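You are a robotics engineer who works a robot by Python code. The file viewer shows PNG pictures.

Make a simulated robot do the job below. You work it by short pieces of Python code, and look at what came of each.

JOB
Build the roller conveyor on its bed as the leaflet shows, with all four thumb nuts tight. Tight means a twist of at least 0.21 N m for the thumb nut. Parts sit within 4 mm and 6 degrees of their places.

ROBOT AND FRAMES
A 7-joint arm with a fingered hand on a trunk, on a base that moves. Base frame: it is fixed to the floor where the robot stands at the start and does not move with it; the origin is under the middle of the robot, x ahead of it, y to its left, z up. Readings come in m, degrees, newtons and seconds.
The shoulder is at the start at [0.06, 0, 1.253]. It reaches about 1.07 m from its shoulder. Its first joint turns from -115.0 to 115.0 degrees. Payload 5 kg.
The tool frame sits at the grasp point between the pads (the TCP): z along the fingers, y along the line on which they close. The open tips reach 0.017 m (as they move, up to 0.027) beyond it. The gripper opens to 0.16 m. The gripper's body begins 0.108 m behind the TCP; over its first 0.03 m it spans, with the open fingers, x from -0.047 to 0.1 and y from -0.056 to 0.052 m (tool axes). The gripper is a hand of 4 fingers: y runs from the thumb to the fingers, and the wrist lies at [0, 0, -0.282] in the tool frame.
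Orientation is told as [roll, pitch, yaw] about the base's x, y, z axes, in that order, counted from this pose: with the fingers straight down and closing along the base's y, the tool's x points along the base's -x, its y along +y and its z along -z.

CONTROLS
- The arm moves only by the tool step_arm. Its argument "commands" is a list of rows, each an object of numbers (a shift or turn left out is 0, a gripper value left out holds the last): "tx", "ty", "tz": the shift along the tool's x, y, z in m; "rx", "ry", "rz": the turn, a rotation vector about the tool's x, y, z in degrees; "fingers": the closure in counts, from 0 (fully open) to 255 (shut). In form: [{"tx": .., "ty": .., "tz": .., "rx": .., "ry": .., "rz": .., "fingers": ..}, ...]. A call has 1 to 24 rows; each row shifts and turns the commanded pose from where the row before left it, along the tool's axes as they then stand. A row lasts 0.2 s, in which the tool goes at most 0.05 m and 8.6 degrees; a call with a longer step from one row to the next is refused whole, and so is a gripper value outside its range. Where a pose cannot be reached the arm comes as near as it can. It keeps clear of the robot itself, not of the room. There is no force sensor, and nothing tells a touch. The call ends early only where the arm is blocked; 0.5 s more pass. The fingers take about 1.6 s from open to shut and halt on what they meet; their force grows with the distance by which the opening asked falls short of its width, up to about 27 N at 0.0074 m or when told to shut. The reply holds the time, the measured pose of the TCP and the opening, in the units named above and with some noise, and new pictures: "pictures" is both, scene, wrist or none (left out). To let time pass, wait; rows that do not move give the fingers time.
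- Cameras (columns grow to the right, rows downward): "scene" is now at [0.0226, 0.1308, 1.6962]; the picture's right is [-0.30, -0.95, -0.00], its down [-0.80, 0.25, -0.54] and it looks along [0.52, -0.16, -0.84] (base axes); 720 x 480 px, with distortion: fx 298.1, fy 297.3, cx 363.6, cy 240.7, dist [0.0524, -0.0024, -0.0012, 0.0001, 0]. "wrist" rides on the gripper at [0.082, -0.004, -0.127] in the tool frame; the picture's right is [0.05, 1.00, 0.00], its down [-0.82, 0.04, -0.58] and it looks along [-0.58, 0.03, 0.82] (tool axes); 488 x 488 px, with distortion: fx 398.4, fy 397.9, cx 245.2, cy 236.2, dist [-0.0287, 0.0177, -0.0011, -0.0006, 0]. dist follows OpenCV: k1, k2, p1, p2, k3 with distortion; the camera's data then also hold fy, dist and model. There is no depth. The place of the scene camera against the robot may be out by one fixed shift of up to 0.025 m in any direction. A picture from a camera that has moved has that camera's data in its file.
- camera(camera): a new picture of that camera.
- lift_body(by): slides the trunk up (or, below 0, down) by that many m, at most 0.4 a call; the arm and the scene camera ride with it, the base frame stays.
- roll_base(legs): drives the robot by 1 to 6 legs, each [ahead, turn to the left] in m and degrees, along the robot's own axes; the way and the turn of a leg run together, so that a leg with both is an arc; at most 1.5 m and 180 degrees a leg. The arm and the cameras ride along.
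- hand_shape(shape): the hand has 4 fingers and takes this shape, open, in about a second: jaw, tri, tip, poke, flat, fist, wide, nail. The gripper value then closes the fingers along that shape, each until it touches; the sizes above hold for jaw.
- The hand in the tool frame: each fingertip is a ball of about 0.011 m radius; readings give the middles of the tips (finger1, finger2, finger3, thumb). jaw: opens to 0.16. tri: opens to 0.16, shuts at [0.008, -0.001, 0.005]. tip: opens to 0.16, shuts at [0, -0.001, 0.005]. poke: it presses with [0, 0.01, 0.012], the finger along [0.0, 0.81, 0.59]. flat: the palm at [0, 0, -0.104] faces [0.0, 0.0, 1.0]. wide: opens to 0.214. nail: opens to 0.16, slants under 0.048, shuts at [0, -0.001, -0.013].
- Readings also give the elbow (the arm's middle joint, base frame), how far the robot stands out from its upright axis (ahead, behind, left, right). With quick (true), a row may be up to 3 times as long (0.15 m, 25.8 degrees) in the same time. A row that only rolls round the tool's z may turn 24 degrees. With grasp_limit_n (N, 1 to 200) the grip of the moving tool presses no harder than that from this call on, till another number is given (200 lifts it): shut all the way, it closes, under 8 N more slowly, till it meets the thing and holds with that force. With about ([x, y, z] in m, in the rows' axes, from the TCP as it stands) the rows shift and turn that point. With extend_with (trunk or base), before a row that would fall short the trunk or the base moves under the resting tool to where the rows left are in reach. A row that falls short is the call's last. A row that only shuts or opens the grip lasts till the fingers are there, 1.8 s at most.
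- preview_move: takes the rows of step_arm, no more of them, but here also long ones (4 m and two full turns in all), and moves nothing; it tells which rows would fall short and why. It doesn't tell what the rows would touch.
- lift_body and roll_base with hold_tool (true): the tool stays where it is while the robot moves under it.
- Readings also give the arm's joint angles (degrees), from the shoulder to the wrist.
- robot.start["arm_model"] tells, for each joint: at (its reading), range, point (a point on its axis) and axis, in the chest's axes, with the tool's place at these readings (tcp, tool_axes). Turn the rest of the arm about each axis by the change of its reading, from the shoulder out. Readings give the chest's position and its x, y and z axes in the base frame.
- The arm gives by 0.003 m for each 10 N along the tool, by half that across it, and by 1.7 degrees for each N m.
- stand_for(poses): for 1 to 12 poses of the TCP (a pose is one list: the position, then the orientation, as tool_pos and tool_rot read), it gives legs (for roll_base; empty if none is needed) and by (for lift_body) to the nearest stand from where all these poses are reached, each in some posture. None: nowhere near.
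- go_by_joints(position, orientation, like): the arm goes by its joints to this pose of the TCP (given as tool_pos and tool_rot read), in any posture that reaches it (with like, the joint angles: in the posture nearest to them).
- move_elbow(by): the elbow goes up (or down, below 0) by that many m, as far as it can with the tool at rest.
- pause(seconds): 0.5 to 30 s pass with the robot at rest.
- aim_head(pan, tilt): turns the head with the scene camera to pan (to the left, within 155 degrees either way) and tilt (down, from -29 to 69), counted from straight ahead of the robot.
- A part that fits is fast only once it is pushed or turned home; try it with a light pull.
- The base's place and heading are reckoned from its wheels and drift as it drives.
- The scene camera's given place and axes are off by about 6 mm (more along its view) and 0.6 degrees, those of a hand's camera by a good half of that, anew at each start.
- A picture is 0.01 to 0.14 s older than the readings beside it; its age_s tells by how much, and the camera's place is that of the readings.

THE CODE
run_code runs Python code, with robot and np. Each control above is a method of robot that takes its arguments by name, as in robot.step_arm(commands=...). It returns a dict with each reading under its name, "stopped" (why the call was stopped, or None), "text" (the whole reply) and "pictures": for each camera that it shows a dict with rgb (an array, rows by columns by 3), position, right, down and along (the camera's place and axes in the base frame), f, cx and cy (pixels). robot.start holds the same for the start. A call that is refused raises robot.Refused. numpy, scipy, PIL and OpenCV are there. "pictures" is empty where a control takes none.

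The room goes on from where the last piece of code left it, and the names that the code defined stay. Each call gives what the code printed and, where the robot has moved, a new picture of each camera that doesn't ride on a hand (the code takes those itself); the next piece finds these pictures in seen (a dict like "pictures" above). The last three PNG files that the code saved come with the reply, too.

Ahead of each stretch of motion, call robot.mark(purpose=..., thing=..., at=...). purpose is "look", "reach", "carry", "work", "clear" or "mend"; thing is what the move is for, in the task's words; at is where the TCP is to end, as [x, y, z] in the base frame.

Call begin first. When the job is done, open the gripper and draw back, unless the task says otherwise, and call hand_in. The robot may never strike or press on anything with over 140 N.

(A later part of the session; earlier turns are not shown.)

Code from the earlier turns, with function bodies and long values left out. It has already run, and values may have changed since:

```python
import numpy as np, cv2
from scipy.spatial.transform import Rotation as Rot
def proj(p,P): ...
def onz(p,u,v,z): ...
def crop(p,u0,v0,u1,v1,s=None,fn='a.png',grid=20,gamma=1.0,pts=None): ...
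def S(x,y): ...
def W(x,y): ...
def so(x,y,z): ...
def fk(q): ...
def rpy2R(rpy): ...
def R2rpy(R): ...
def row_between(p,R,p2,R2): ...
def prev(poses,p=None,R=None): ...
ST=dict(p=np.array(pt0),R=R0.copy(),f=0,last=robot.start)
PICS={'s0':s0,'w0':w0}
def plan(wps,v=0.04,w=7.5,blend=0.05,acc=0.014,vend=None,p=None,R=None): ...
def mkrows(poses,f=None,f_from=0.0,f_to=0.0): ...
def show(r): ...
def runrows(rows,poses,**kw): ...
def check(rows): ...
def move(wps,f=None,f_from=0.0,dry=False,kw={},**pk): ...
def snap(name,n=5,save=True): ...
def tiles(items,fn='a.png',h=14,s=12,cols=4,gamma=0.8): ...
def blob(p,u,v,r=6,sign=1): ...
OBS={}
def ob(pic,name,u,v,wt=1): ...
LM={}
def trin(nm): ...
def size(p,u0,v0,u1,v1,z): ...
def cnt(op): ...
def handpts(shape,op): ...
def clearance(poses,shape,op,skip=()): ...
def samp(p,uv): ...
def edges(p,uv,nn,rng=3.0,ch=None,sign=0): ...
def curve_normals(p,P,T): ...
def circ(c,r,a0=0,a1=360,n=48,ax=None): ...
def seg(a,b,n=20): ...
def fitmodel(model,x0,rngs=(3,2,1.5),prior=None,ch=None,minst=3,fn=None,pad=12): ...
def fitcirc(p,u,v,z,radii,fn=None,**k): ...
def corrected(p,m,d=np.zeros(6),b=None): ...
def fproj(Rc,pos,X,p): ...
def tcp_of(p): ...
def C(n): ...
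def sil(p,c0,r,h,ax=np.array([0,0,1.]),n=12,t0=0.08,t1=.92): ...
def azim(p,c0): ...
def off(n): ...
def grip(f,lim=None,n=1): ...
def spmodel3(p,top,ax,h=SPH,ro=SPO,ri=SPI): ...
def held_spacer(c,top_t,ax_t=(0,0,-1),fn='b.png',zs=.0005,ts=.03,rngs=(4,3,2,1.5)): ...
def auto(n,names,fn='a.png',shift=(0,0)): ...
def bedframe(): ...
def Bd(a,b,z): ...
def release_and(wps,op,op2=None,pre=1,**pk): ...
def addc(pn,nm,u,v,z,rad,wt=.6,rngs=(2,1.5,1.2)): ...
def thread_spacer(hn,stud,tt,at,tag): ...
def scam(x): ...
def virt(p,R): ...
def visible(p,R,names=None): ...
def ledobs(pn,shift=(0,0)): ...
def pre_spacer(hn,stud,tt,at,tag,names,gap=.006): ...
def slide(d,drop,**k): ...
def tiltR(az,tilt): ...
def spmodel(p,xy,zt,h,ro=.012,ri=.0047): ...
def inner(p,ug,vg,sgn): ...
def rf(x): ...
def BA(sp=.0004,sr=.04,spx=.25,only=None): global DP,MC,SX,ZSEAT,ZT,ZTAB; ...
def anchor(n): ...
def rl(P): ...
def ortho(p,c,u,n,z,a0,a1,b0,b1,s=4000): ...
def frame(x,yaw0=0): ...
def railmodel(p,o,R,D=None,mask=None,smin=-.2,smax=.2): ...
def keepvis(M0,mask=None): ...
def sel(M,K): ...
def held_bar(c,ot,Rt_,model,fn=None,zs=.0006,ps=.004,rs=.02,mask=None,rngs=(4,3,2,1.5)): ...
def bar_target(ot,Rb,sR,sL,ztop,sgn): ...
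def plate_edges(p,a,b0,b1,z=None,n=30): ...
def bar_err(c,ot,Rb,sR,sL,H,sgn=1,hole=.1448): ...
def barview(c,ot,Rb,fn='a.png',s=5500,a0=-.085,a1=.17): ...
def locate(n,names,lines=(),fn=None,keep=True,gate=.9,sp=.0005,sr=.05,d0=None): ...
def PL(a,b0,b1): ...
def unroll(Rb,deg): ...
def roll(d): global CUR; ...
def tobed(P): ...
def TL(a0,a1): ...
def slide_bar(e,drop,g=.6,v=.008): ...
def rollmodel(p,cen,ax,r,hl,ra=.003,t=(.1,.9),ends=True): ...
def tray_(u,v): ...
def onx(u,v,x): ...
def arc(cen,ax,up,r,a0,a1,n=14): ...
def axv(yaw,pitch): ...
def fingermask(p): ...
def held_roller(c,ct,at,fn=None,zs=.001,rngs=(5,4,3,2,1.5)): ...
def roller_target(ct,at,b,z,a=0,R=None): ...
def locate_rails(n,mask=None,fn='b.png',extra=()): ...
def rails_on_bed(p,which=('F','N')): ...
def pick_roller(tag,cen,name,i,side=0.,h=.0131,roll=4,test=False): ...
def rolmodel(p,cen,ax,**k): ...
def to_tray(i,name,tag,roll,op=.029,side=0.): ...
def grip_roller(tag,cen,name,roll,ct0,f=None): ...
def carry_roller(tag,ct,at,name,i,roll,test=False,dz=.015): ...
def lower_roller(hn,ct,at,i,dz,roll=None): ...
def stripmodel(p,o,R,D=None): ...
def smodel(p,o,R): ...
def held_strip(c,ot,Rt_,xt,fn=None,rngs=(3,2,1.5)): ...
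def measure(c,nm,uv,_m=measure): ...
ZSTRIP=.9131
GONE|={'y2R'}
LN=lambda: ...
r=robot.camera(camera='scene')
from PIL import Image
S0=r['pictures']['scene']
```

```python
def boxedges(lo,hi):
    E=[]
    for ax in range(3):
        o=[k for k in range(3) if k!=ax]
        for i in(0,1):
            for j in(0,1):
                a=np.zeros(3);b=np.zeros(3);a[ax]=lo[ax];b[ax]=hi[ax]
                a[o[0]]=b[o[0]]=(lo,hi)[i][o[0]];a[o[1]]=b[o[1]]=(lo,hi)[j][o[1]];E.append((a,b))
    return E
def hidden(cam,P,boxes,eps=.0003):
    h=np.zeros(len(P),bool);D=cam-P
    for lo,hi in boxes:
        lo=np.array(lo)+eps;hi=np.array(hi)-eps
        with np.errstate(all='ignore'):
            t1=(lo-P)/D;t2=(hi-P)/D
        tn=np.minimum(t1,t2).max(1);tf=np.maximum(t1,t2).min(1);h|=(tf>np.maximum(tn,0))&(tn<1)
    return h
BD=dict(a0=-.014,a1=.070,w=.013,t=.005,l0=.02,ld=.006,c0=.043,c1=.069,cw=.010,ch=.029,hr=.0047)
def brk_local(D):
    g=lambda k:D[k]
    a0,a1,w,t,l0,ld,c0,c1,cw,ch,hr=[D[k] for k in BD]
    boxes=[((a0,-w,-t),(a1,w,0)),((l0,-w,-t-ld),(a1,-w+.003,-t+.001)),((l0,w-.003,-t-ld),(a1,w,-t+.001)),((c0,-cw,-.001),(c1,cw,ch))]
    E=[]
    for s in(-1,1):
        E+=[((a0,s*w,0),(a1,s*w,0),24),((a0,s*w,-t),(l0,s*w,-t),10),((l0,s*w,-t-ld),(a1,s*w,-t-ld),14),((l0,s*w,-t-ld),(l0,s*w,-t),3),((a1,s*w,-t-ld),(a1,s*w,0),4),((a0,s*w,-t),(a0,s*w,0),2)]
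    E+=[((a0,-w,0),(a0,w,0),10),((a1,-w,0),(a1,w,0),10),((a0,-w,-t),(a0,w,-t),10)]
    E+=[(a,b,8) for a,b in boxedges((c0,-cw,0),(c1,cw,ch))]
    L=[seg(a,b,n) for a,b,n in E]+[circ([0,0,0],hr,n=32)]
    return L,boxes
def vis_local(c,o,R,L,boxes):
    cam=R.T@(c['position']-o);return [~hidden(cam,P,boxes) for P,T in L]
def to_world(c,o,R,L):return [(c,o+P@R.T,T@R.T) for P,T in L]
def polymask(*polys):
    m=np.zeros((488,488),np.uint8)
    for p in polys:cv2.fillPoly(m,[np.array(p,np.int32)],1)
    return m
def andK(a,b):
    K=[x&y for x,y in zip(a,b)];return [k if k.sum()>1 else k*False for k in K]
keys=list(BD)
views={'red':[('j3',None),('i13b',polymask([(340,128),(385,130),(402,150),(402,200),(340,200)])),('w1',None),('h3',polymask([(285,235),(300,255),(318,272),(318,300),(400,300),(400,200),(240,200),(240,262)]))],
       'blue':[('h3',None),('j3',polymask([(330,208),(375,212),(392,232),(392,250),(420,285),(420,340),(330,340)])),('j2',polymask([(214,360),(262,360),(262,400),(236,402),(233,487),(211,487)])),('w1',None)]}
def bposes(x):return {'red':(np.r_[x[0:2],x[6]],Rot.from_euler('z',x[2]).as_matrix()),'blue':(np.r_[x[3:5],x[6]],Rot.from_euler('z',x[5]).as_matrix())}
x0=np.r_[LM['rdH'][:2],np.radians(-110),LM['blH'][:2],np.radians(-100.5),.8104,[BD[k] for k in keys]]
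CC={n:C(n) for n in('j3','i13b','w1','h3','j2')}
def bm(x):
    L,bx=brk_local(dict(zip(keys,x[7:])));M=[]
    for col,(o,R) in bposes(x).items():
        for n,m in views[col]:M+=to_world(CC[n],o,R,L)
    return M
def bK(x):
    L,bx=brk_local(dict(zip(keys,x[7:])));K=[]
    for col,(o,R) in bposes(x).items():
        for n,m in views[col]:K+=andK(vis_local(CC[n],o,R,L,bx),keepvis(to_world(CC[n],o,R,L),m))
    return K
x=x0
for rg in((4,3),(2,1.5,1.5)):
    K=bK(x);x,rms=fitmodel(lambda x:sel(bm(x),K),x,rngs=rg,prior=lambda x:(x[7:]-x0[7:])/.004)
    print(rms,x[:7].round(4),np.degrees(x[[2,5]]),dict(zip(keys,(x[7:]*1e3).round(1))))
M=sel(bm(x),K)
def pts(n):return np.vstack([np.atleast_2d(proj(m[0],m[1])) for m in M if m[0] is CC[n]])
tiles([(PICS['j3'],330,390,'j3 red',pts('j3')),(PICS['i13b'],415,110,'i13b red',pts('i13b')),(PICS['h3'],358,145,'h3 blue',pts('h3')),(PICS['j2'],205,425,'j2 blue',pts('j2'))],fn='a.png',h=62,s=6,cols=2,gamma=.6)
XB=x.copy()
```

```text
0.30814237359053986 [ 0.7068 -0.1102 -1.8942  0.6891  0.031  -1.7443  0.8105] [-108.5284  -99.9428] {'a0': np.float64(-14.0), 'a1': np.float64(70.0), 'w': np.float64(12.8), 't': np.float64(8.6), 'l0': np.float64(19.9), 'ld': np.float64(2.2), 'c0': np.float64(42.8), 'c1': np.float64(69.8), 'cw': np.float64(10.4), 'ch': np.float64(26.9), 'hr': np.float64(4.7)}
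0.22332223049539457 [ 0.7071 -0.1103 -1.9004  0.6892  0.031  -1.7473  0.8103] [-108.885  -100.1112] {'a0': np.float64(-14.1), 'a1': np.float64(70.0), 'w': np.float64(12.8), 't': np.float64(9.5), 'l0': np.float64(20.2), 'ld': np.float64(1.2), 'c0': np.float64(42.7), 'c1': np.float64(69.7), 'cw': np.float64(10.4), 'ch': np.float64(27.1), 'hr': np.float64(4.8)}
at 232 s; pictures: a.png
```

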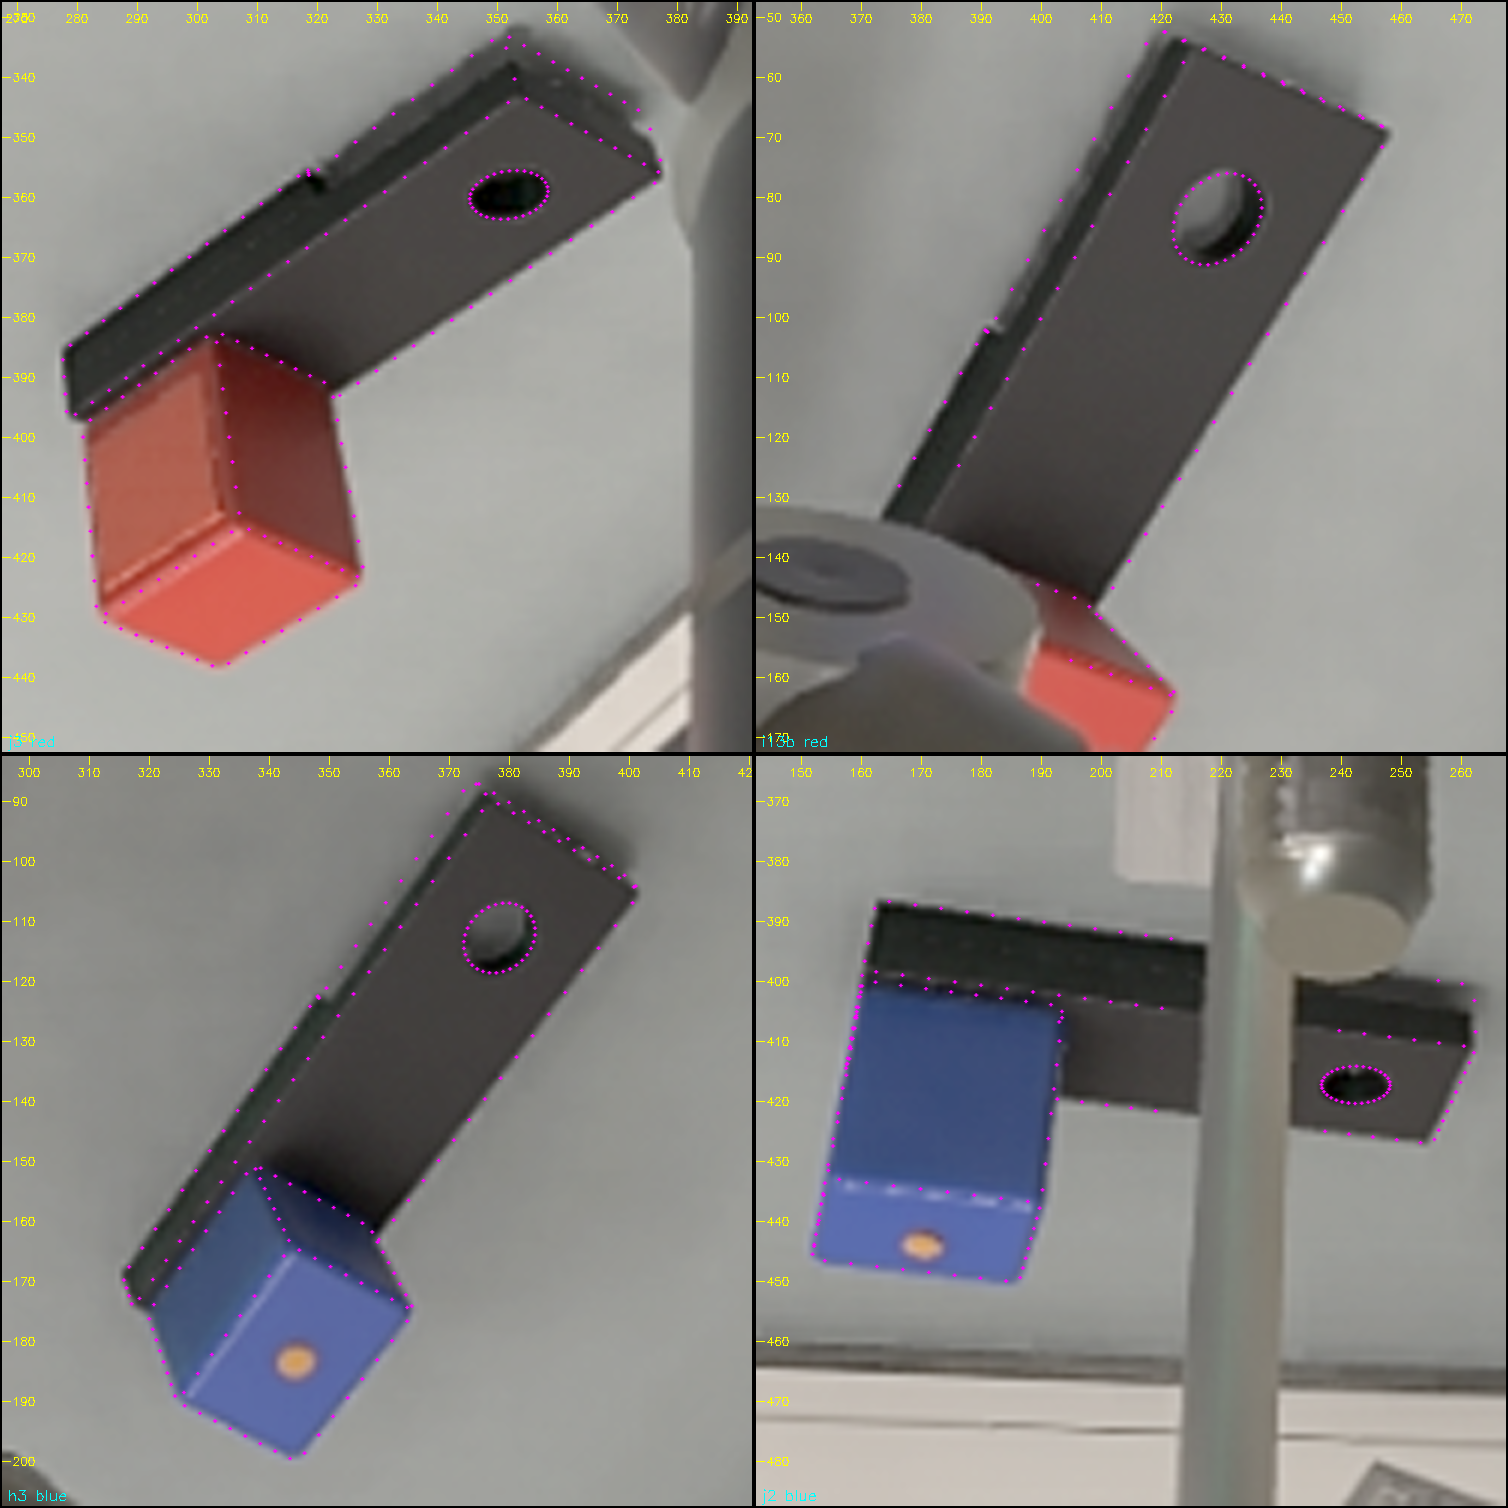

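```python
BD=dict(a0=-.014,a1=.070,w=.0129,t=.005,l0=.020,ld=.0058,c0=.0427,c1=.0698,cw=.0104,ch=.0271,hr=.00475)
BL,BX=brk_local(BD)
oRed,RRed=bposes(XB)['red'];oBlu,RBlu=bposes(XB)['blue']
def brk_grasp(o,R,a=.0545,h=.0162):
    az=np.degrees(np.arctan2(R[1,0],R[0,0]));Rt=rpy2R([0,0,az])@Rot.from_euler('x',-3.3,degrees=True).as_matrix()
    if abs(R2rpy(Rt)[0]-3.3)>1: Rt=rpy2R([3.3,0,az])
    P=o+R@[a,0,h];return P-Rt@[0,-.0012,.005],Rt
pg,Rg=brk_grasp(oRed,RRed);print(pg,R2rpy(Rg))
wps=[(ST['p']+[0.002,0,.042],None),(np.r_[pg[0]-.02,pg[1]+.003,.962],Rg),(np.r_[pg[:2],.878],Rg)]
ps=plan(wps,blend=[.015,.06]);print(len(ps),[np.round(p,3).tolist() for p,R in ps]);print(clearance(ps+[(pg,Rg)],'jaw',.046))
move(wps,blend=[.015,.06],dry=True)
```

```text
[ 0.6903 -0.1622  0.8316] [   3.3      0.    -108.885]
12 [[0.454, -0.124, 0.927], [0.455, -0.124, 0.946], [0.472, -0.127, 0.962], [0.51, -0.133, 0.962], [0.547, -0.139, 0.962], [0.585, -0.145, 0.962], [0.622, -0.151, 0.962], [0.655, -0.157, 0.956], [0.676, -0.16, 0.934], [0.684, -0.161, 0.904], [0.689, -0.162, 0.885], [0.69, -0.162, 0.878]]
{'NR': 0.104, 'NL': 0.104, 'FR': 0.085, 'FL': 0.106, 'leaf': 0.053, 'minz': 0.812}
12 every row is in reach
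fingertips at the last pose, as now bent (base frame): [[0.729, -0.144, 0.874], [0.715, -0.171, 0.875], [0.707, -0.2, 0.875], [0.665, -0.154, 0.873]]
at 232 s; pictures: scene
```

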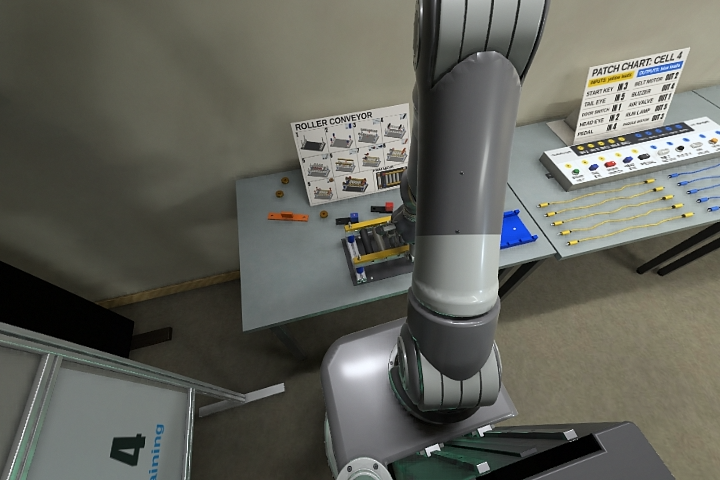

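```python
robot.mark(purpose='reach',thing='red sensor bracket',at=[float(a) for a in pg])
move(wps,blend=[.015,.06],f=cnt(.046),f_from=.15)
snap('w15');c=C('w15');print(c['tcp'],R2rpy(c['Rt']))
```

```text
t 235.1 pos [0.6915, -0.1614, 0.8791] rot [3.2, 0.2, -108.5] open 0.0457 q [3.1, 56.0, -16.7, 87.2, 12.1, 42.7, -23.3] chest z 1.2531 stopped None
[ 0.6913 -0.1613  0.8791] [   3.3463    0.1445 -108.58  ]
at 235 s; pictures: scene, w15.png
```

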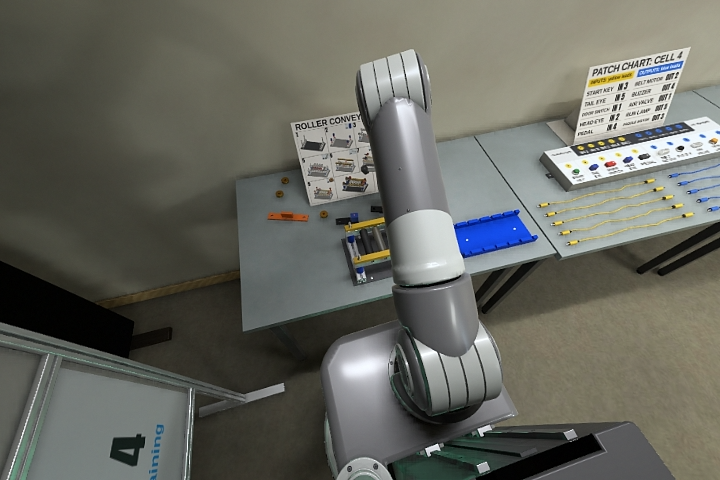

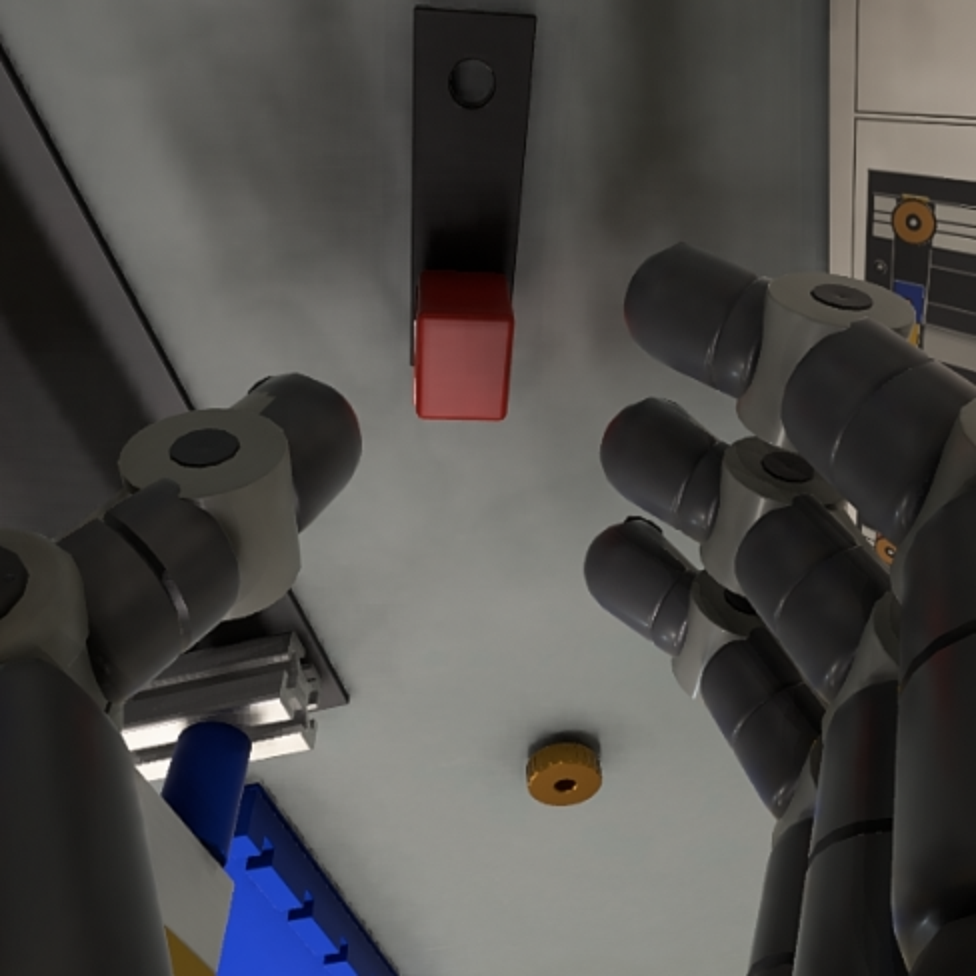

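```python
def fit_part(c,o,R,L,bx,mask=None,free='xyw',fn=None,rngs=(4,3,2,1.5),zs=.0005,ps=.02,rs=.02,skip=()):
    x0=np.r_[o,Rot.from_matrix(R).as_euler('ZYX')];x=x0.copy()
    if free=='xyw': pr=lambda x:[(x[2]-x0[2])/2e-5,(x[4]-x0[4])/2e-4,(x[5]-x0[5])/2e-4]
    else: pr=lambda x:[(x[2]-x0[2])/zs,(x[4]-x0[4])/ps,(x[5]-x0[5])/rs]
    for it in range(2):
        o,R=frame(x);K=andK(vis_local(c,o,R,L,bx),keepvis(to_world(c,o,R,L),mask))
        for i in skip:K[i]=K[i]*False
        x,rms=fitmodel(lambda x:sel(to_world(c,*frame(x),L),K),x,rngs=rngs[:2] if it==0 else rngs[2:],prior=pr,fn=fn if it else None)
    o,R=frame(x);print('part',o.round(4),'ypr',np.degrees(x[3:]).round(2),'rms',round(rms,2),'in tool',((o-c['tcp'])@c['Rt']*1e3).round(2));return o,R
c=locate('w15',['nutD','rdH'],[PL(.0949,-.17,-.16),PL(.0949,-.05,.02)][1:],sp=.0007)
o,R=fit_part(c,oRed,RRed,BL,BX,fn='a.png')
anchor('w15');pg,Rg=brk_grasp(o,R);print(pg,R2rpy(Rg),ST['p'])
```

```text
w15 tcp [ 0.691  -0.1606  0.8808] [   3.32    0.16 -108.58] d [-0.36  0.74  1.66] [0.02 0.02 0.  ] {'nutD': [0.2, -1.6], 'rdH': [1.0, -0.1]} [0.09]
part [ 0.7067 -0.1099  0.8103] ypr [-109.47   -0.     -0.  ] rms 0.63 in tool [52.8  -5.33 70.41]
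[ 0.6894 -0.1616  0.8316] [   3.3       0.     -109.4734] [ 0.691  -0.1606  0.8808]
at 235 s; pictures: a.png
```

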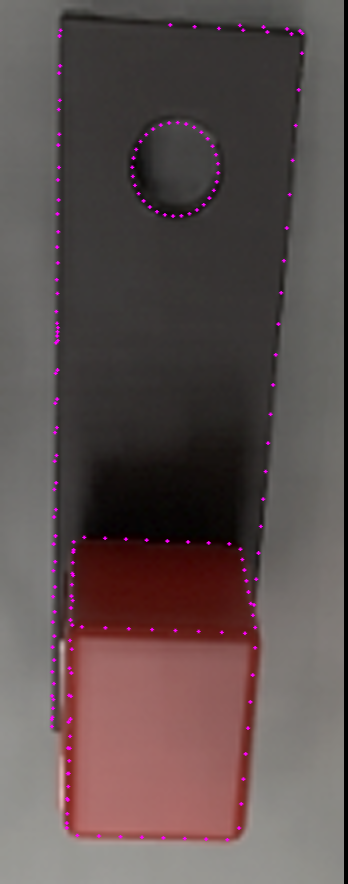

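```python
DP.pop('w15',None)
for k in [k for k in OBS if k[0]=='w15']:del OBS[k]
c=C('w15')
o,R=fit_part(c,oRed,RRed,BL,BX,fn='a.png',free='all',zs=.003,ps=.001,rs=.001)
print(proj(c,LM['nutD']),measure(c,'nutD',proj(c,LM['nutD'])))
crop(c,190,0,290,220,s=6,fn='b.png',gamma=.6)
```

```text
part [ 0.7072 -0.1101  0.8115] ypr [-109.39    0.     -0.01] rms 0.34 in tool [53.39 -5.19 67.55]
[281.6054 391.8757] (array([281.8016, 392.1326]), 0.5)
at 235 s; pictures: a.png, b.png
```

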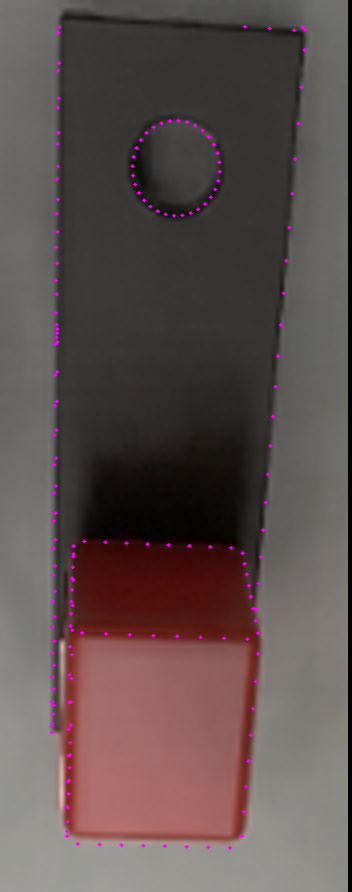

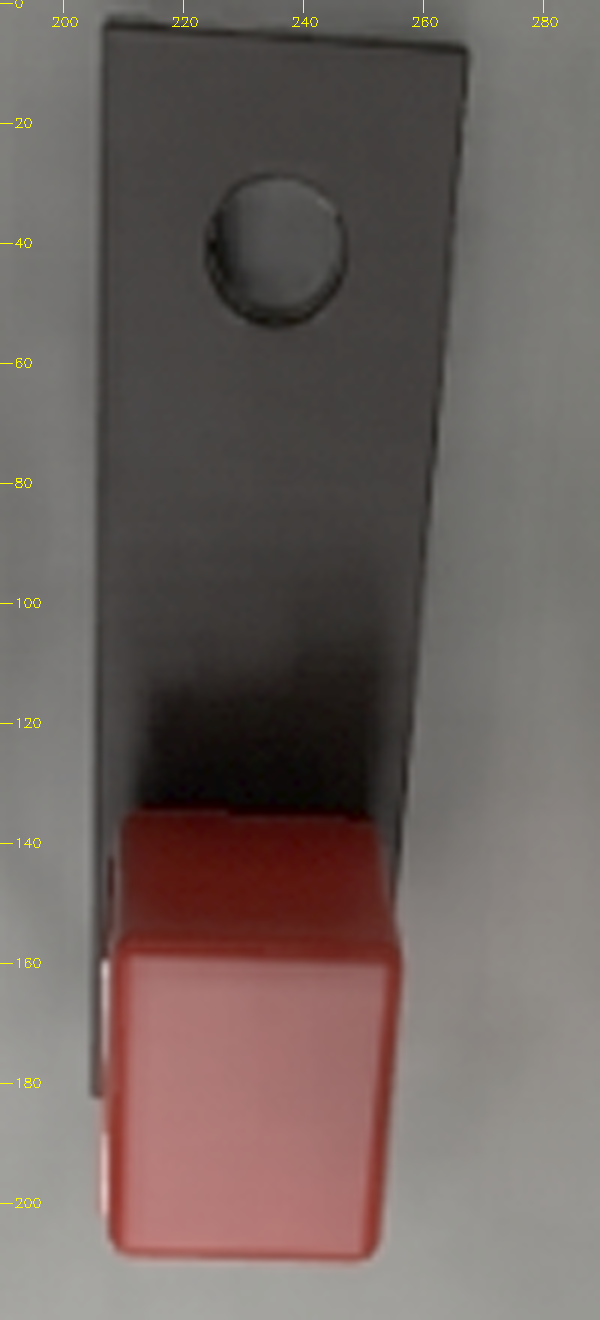

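```python
anchor('w15');o[2]=.8105;R=Rot.from_euler('z',-109.3,degrees=True).as_matrix();oRed,RRed=o.copy(),R
pg,Rg=brk_grasp(o,R);print(pg,R2rpy(Rg),ST['p'])
move([(pg,Rg)],v=.025,acc=.008,vend=.005,f=cnt(.036))
grip(cnt(.0135),n=2)
snap('g15');c=C('g15');print(c['tcp'],R2rpy(c['Rt']))
```

```text
[ 0.6901 -0.1619  0.8318] [   3.3    0.  -109.3] [ 0.6913 -0.1613  0.8791]
t 236.7 pos [0.6902, -0.1617, 0.832] rot [3.3, 0.2, -109.2] open 0.0344 q [4.2, 60.9, -15.1, 85.6, 14.2, 38.6, -22.4] chest z 1.2531 stopped None
t 238.4 pos [0.6904, -0.1615, 0.832] rot [3.5, -0.1, -109.5] open 0.0159 q [3.8, 61.0, -15.5, 85.5, 14.2, 38.6, -21.8] chest z 1.2531 stopped None
[[0.0309, 0.0114, 0.0029], [-0.0006, 0.0227, 0.0069], [-0.0301, 0.0097, 0.003], [0.0002, -0.0177, 0.0017]]
[ 0.6894 -0.1609  0.8324] [   3.4685   -0.1289 -109.5474]
at 238 s; pictures: scene, g15.png
```

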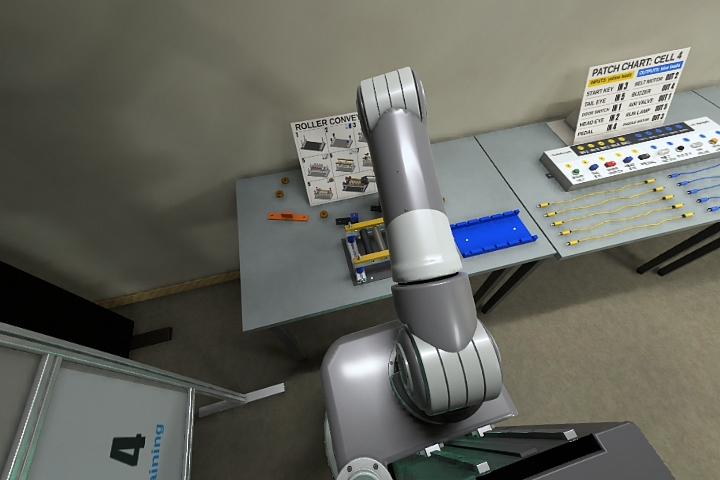

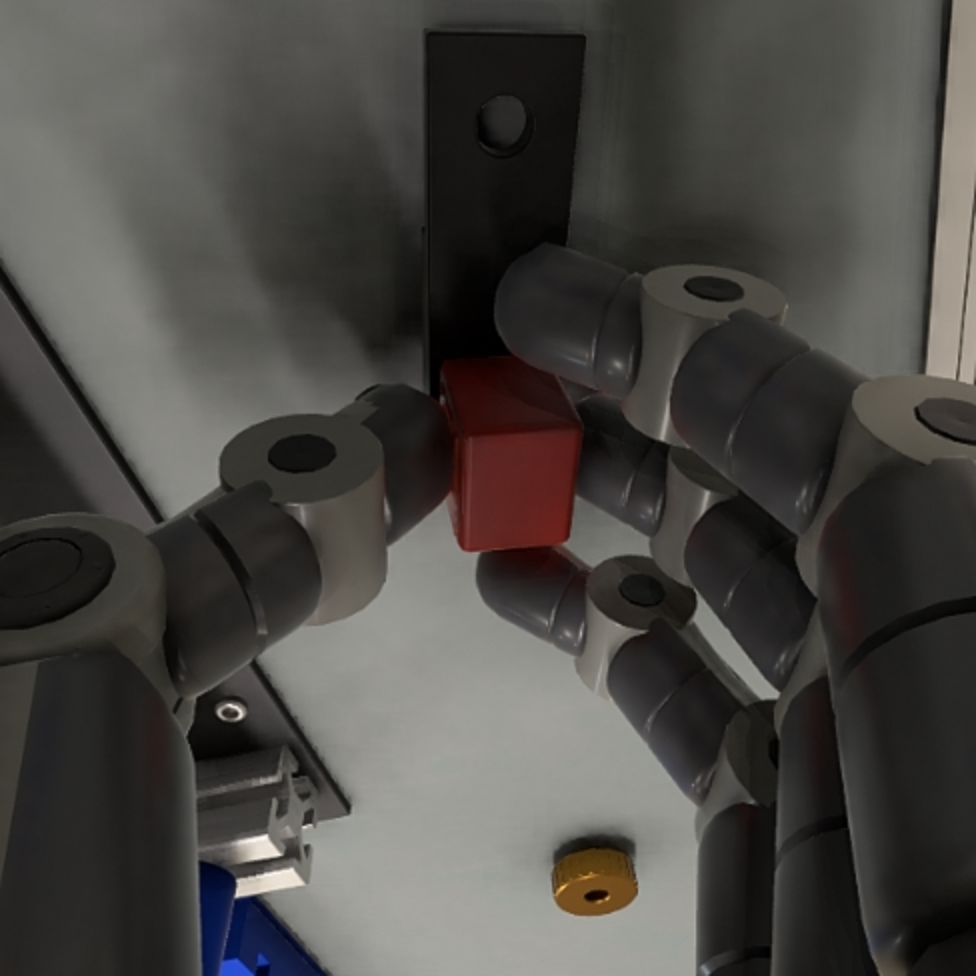

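```python
def fmask(*polys): return polymask(*[np.array(p)/2 for p in polys])
MB=fmask([(488,310),(500,262),(545,232),(640,265),(976,260),(976,976),(590,976),(590,420),(545,378),(505,355)],[(0,380),(400,375),(440,395),(455,430),(455,500),(400,560),(400,976),(0,976)])
R0g=RRed@Rot.from_euler('x',4,degrees=True).as_matrix()
best=None
for rr in(-6,-3,0,3,6):
    R1=RRed@Rot.from_euler('x',rr,degrees=True).as_matrix();o1=onz(c,252,62.5,.811)
    o,R=fit_part(c,o1,R1,BL,BX,mask=MB,free='all',zs=.002,ps=.02,rs=.1,fn='a.png' if rr==3 else('b.png' if rr==-3 else None),rngs=(5,4,2,1.5))
crop(c,195,0,320,290,s=5,fn='c.png',gamma=.55)
```

```text
part [ 0.7098 -0.1099  0.8137] ypr [-108.61    1.23   -7.07] rms 0.64 in tool [54.86  1.06 18.64]
part [ 0.7098 -0.1099  0.8139] ypr [-108.49    1.26   -6.88] rms 0.62 in tool [54.92  1.04 18.53]
part [ 0.7096 -0.1101  0.8126] ypr [-108.14   -0.12   -1.19] rms 0.62 in tool [54.67  0.89 19.76]
part [ 0.7096 -0.1101  0.8123] ypr [-108.23   -0.42   -0.51] rms 0.56 in tool [54.63  0.85 20.06]
part [ 0.7095 -0.1102  0.8118] ypr [-108.29   -2.29    6.2 ] rms 0.49 in tool [54.56  0.79 20.57]
at 238 s; pictures: b.png, a.png, c.png
```

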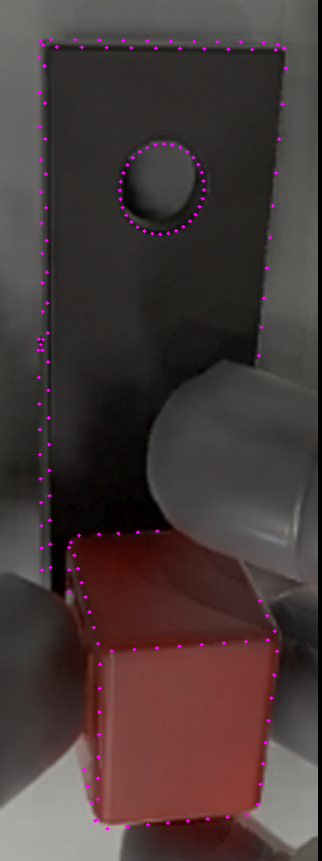

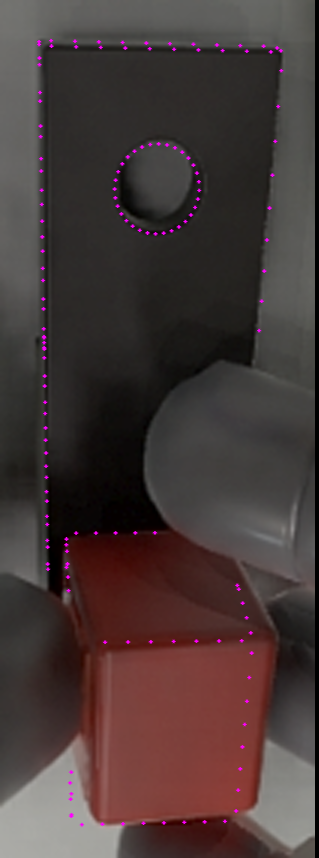

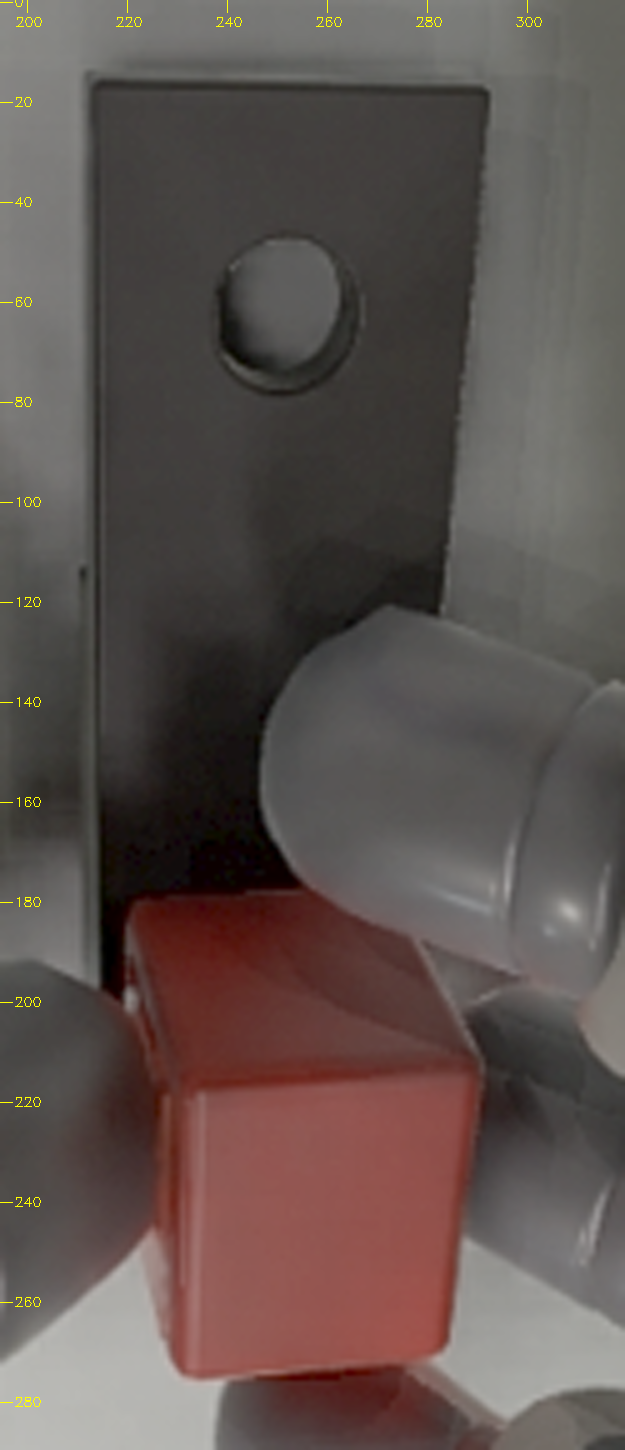

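```python
def brk2(D,rr=.0015):
    a0,a1,w,t,l0,ld,c0,c1,cw,ch,hr=[D[k] for k in BD]
    L,bx=brk_local(D)
    return L,bx
cw15=C('w15');cg15=C('g15')
def rbox_sil(cam,lo,hi,r,n=8):
    """silhouette lines of a box with rounded edges, local frame"""
    lo=np.array(lo,float);hi=np.array(hi,float);cen=(lo+hi)/2;out=[]
    for ax in range(3):
        o=[k for k in range(3) if k!=ax]
        for si in(-1,1):
            for sj in(-1,1):
                a=cen.copy();a[o[0]]+=si*((hi-lo)[o[0]]/2-r);a[o[1]]+=sj*((hi-lo)[o[1]]/2-r)
                d=cam-a;d[ax]=0;d/=np.linalg.norm(d)
                nrm=np.zeros(3);nrm[o[0]]=-d[o[1]];nrm[o[1]]=d[o[0]]
                if nrm[o[0]]*si<0: nrm=-nrm
                issil=nrm[o[1]]*sj>=0
                if not issil: nrm[o[0]]=si*.707;nrm[o[1]]=sj*.707
                p0=a+r*nrm;p1=p0.copy();p0[ax]=lo[ax]+r*1.5;p1[ax]=hi[ax]-r*1.5
                out.append((seg(p0,p1,n),issil,ax,si,sj))
    return out
def brk_model(c,o,R,D,flags=False):
    a0,a1,w,t,l0,ld,c0,c1,cw,ch,hr=[D[k] for k in BD];cam=R.T@(c['position']-o)
    L=[seg((a0,s*w,0),(a1,s*w,0),28) for s in(-1,1)]+[seg((a0,-w+.001,0),(a0,w-.001,0),14),circ([0,0,0],hr,n=40)];F=[True]*4
    for sg,issil,ax,si,sj in rbox_sil(cam,(c0,-cw,-.002),(c1,cw,ch),.0015):
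        L.append(sg);F.append(issil and not(ax!=2 and sj<0))
    L.append(seg((c0,-cw+.002,0),(c0,cw-.002,0),8));F.append(True)
    if flags:
        bx=[((c0,-cw+.0007,-.001),(c1-.0007,cw-.0007,ch-.0007))];return [(~hidden(cam,P,bx,eps=.0004))&f for (P,T),f in zip(L,F)]
    return to_world(c,o,R,L)
D0=dict(BD);D0.update(w=.013,hr=.0051,c0=.0425,c1=.07,cw=.011,ch=.028)
dk=['a0','c0','c1','cw','ch','hr']
def mk(x):D=dict(D0);D.update(zip(dk,x[12:]));return D
xa=np.r_[.7072,-.1101,.8110,np.radians(-109.4),0,0];xb=np.r_[.7098,-.1099,.8125,np.radians(-108.4),0.01,np.radians(-8)]
x=x0=np.r_[xa,xb,[D0[k] for k in dk]]
def mm(x):return brk_model(cw15,*frame(x[:6]),mk(x))+brk_model(cg15,*frame(x[6:12]),mk(x))
for rg in((3,2),(2,1.5,1.5)):
    K=andK(brk_model(cw15,*frame(x[:6]),mk(x),True),keepvis(brk_model(cw15,*frame(x[:6]),mk(x))))+andK(brk_model(cg15,*frame(x[6:12]),mk(x),True),keepvis(brk_model(cg15,*frame(x[6:12]),mk(x)),MB))
    x,rms=fitmodel(lambda x:sel(mm(x),K),x,rngs=rg,prior=lambda x:np.r_[(x[12:]-x0[12:])/.001,(x[2]-.8107)/.0004,x[4]/.001,x[5]/.001,x[10]/.05],fn='a.png')
    print(rms,x[:3].round(4),np.degrees(x[3:6]).round(2),x[6:9].round(4),np.degrees(x[9:12]).round(2),dict(zip(dk,(x[12:]*1e3).round(2))))
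```

```text
0.2134766195196067 [ 0.7072 -0.1104  0.8106] [-109.25    0.      0.01] [ 0.7098 -0.1101  0.8126] [-108.48   -0.63   -6.75] {'a0': np.float64(-14.19), 'c0': np.float64(42.51), 'c1': np.float64(69.88), 'cw': np.float64(10.9), 'ch': np.float64(27.33), 'hr': np.float64(4.98)}
0.18335206819809552 [ 0.7072 -0.1105  0.8106] [-109.3   -0.     0. ] [ 0.7097 -0.1101  0.8126] [-108.46   -0.69   -7.02] {'a0': np.float64(-14.22), 'c0': np.float64(42.46), 'c1': np.float64(70.05), 'cw': np.float64(10.91), 'ch': np.float64(27.03), 'hr': np.float64(5.03)}
at 238 s; pictures: a.png
```

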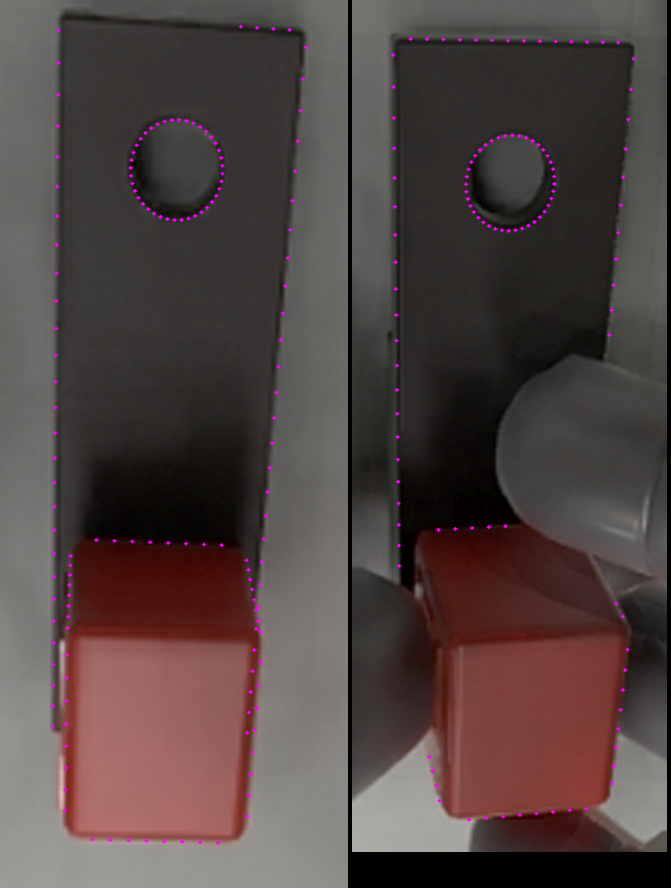

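```python
BD=mk(x);o,R=frame(x[6:12]);c=cg15
ot=c['Rt'].T@(o-c['tcp']);Rb=c['Rt'].T@R;print(ot*1e3)
GONE|={'rdH'}
def brk_target(ot,Rb,s,s2,ztop):
    u=LM[s2]-LM[s];u[2]=0;u/=np.linalg.norm(u);R=np.c_[u,np.cross([0,0,1.],u),[0,0,1.]]@Rb.T
    return np.r_[LM[s][:2],ztop]-R@ot,R
anchor('g15')
ph,Rh=brk_target(ot,Rb,'FL','FR',ZT+.005+.007);print(ph,R2rpy(Rh))
p0=ST['p'].copy()
wps=[(p0+[0,0,.035],None),(np.r_[p0[0]-.02,p0[1]+.03,.975],None),(ph+[0.01,-.012,.022],Rh),(ph,Rh)]
kk=dict(blend=[.02,.06,.015],v=.038,acc=.010,vend=.004)
ps=plan(wps,**kk);print(len(ps),[np.round(p+R_@(ot+Rb@[0,0,-.005]),3).tolist() for p,R_ in ps]);print(clearance(ps,'jaw',.02))
robot.mark(purpose='carry',thing='red sensor bracket',at=[float(a) for a in brk_target(ot,Rb,'FL','FR',ZSTRIP+.005)[0]])
move(wps,dry=True,**kk)
```

```text
[54.6563  1.0064 19.7921]
[ 0.5725 -0.0379  0.9682] [ 10.4759   0.6939 -93.1298]
15 [[0.709, -0.11, 0.813], [0.709, -0.11, 0.827], [0.708, -0.108, 0.849], [0.702, -0.1, 0.88], [0.695, -0.089, 0.913], [0.683, -0.076, 0.937], [0.664, -0.058, 0.951], [0.643, -0.04, 0.958], [0.623, -0.023, 0.961], [0.607, -0.009, 0.964], [0.593, 0.002, 0.964], [0.587, 0.009, 0.958], [0.583, 0.013, 0.951], [0.581, 0.016, 0.946], [0.58, 0.017, 0.945]]
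{'NR': 0.19, 'NL': 0.091, 'FR': 0.099, 'FL': 0.026, 'leaf': 0.067, 'minz': 0.818}
15 every row is in reach
fingertips at the last pose, as now bent (base frame): [[0.586, -0.011, 0.967], [0.597, -0.042, 0.965], [0.582, -0.071, 0.967], [0.557, -0.04, 0.963]]
at 238 s; pictures: scene
```

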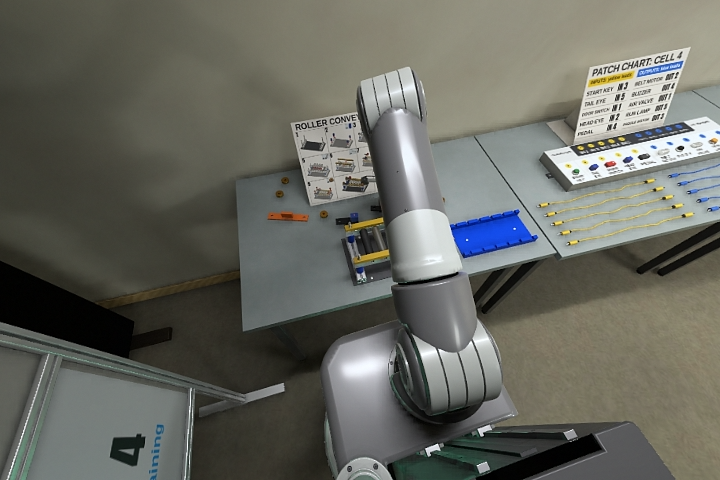

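```python
move(wps,**kk)
snap('h15');c=C('h15');print(c['tcp'],R2rpy(c['Rt']))
print({k:proj(c,LM[k]).round(1).tolist() for k in('FL','FR','NR','scFL','scFR','nutD')},proj(c,c['tcp']+c['Rt']@ot))
```

```text
t 241.9 pos [0.5716, -0.0396, 0.97] rot [10.3, 0.7, -92.9] open 0.0146 q [-5.7, 29.2, -12.3, 123.3, 16.2, 22.0, -27.3] chest z 1.2531 stopped None
[ 0.5717 -0.0407  0.9688] [ 10.3188   0.6372 -92.9793]
{'FL': [247.3, 47.5], 'FR': [232.7, 454.5], 'NR': [67.1, 481.6], 'scFL': [241.2, 67.9], 'scFR': [234.5, 301.5], 'nutD': [301.6, 375.5]} [251.1698  63.7011]
at 242 s; pictures: scene, h15.png
```

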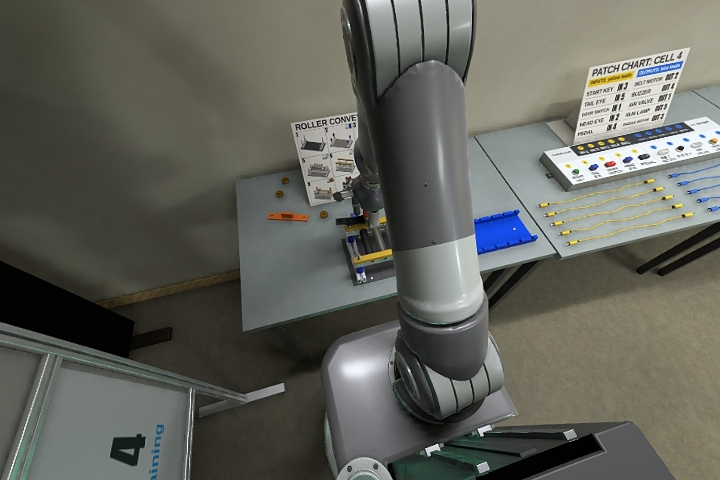

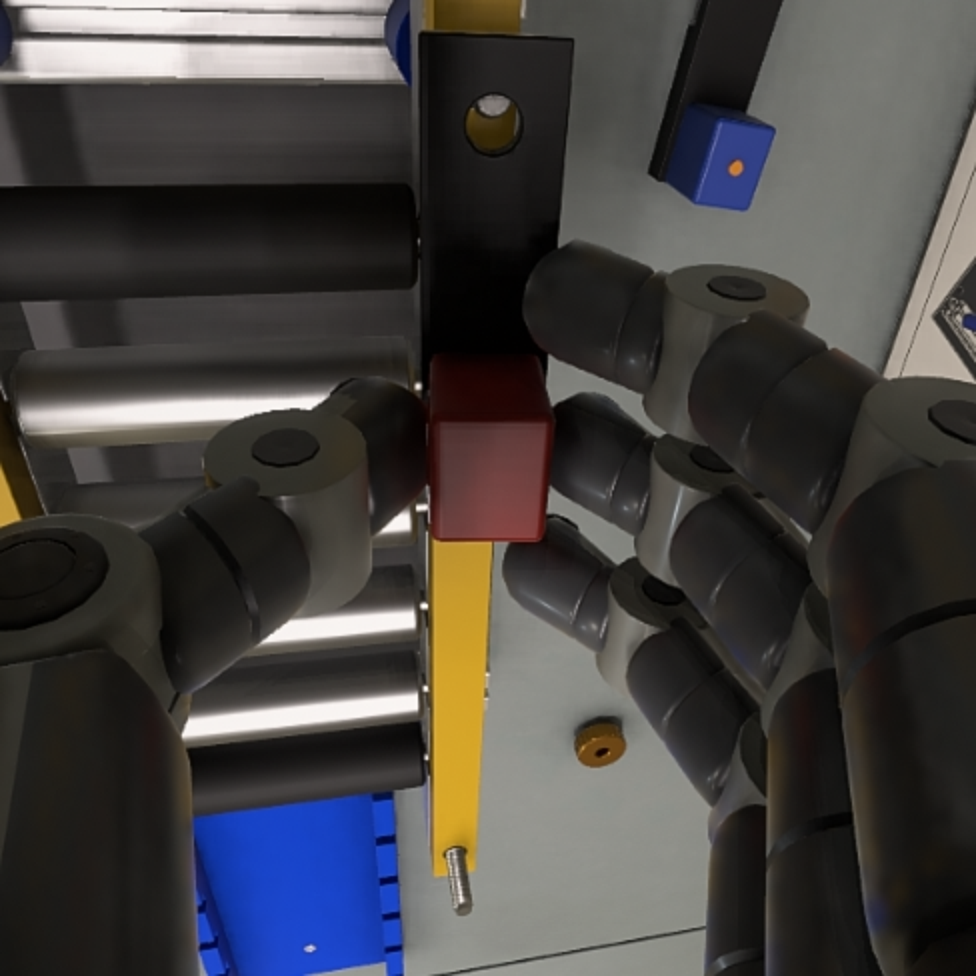

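```python
def fit_brk(c,o,R,mask,fn=None,zs=.0015,ps=.03,rs=.2,rngs=((5,4),(3,2),(1.5,1.5))):
    x=x0=np.r_[o,Rot.from_matrix(R).as_euler('ZYX')]
    for i,rg in enumerate(rngs):
        K=andK(brk_model(c,*frame(x),BD,True),keepvis(brk_model(c,*frame(x),BD),mask))
        x,rms=fitmodel(lambda x:sel(brk_model(c,*frame(x),BD),K),x,rngs=rg,prior=lambda x:[(x[2]-x0[2])/zs,(x[4]-x0[4])/ps,(x[5]-x0[5])/rs],fn=fn if i==len(rngs)-1 else None)
    o,R=frame(x);print('part',o.round(4),'ypr',np.degrees(x[3:]).round(2),'rms',round(rms,2),'in tool',((o-c['tcp'])@c['Rt']*1e3).round(2));return o,R
c=locate('h15',['FR','nutD','led'],[],fn='c.png',sp=.0007)
MB2=fmask([(516,310),(528,258),(570,232),(660,265),(976,260),(976,976),(490,976),(490,548),(560,548),(560,410),(556,372),(530,350)],[(0,380),(370,370),(415,385),(428,410),(428,480),(400,560),(400,976),(0,976)])
o1=onz(c,246.7,62.3,(c['tcp']+c['Rt']@ot)[2])
for rr in (5,9):
    o,R=fit_brk(c,o1,c['Rt']@Rb@Rot.from_euler('x',rr,degrees=True).as_matrix(),MB2,fn='a.png')
crop(c,200,5,300,105,s=10,fn='b.png',gamma=.6,pts=proj(c,circ(LM['FL'],.003,n=24)[0]))
```

```text
h15 tcp [ 0.5725 -0.0404  0.9688] [ 10.32   0.63 -92.95] d [ 0.82  0.31 -0.05] [-0.01 -0.    0.03] {'FR': [0.1, -0.0], 'nutD': [0.4, 0.1], 'led': [-0.0, -0.0]} []
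part [0.5794 0.0132 0.9443] ypr [-93.04  -3.75   7.13] rms 0.22 in tool [53.63 -0.47 25.39]
part [0.5794 0.0132 0.9443] ypr [-92.9   -3.71   7.34] rms 0.23 in tool [53.63 -0.51 25.39]
at 242 s; pictures: c.png, a.png, b.png
```

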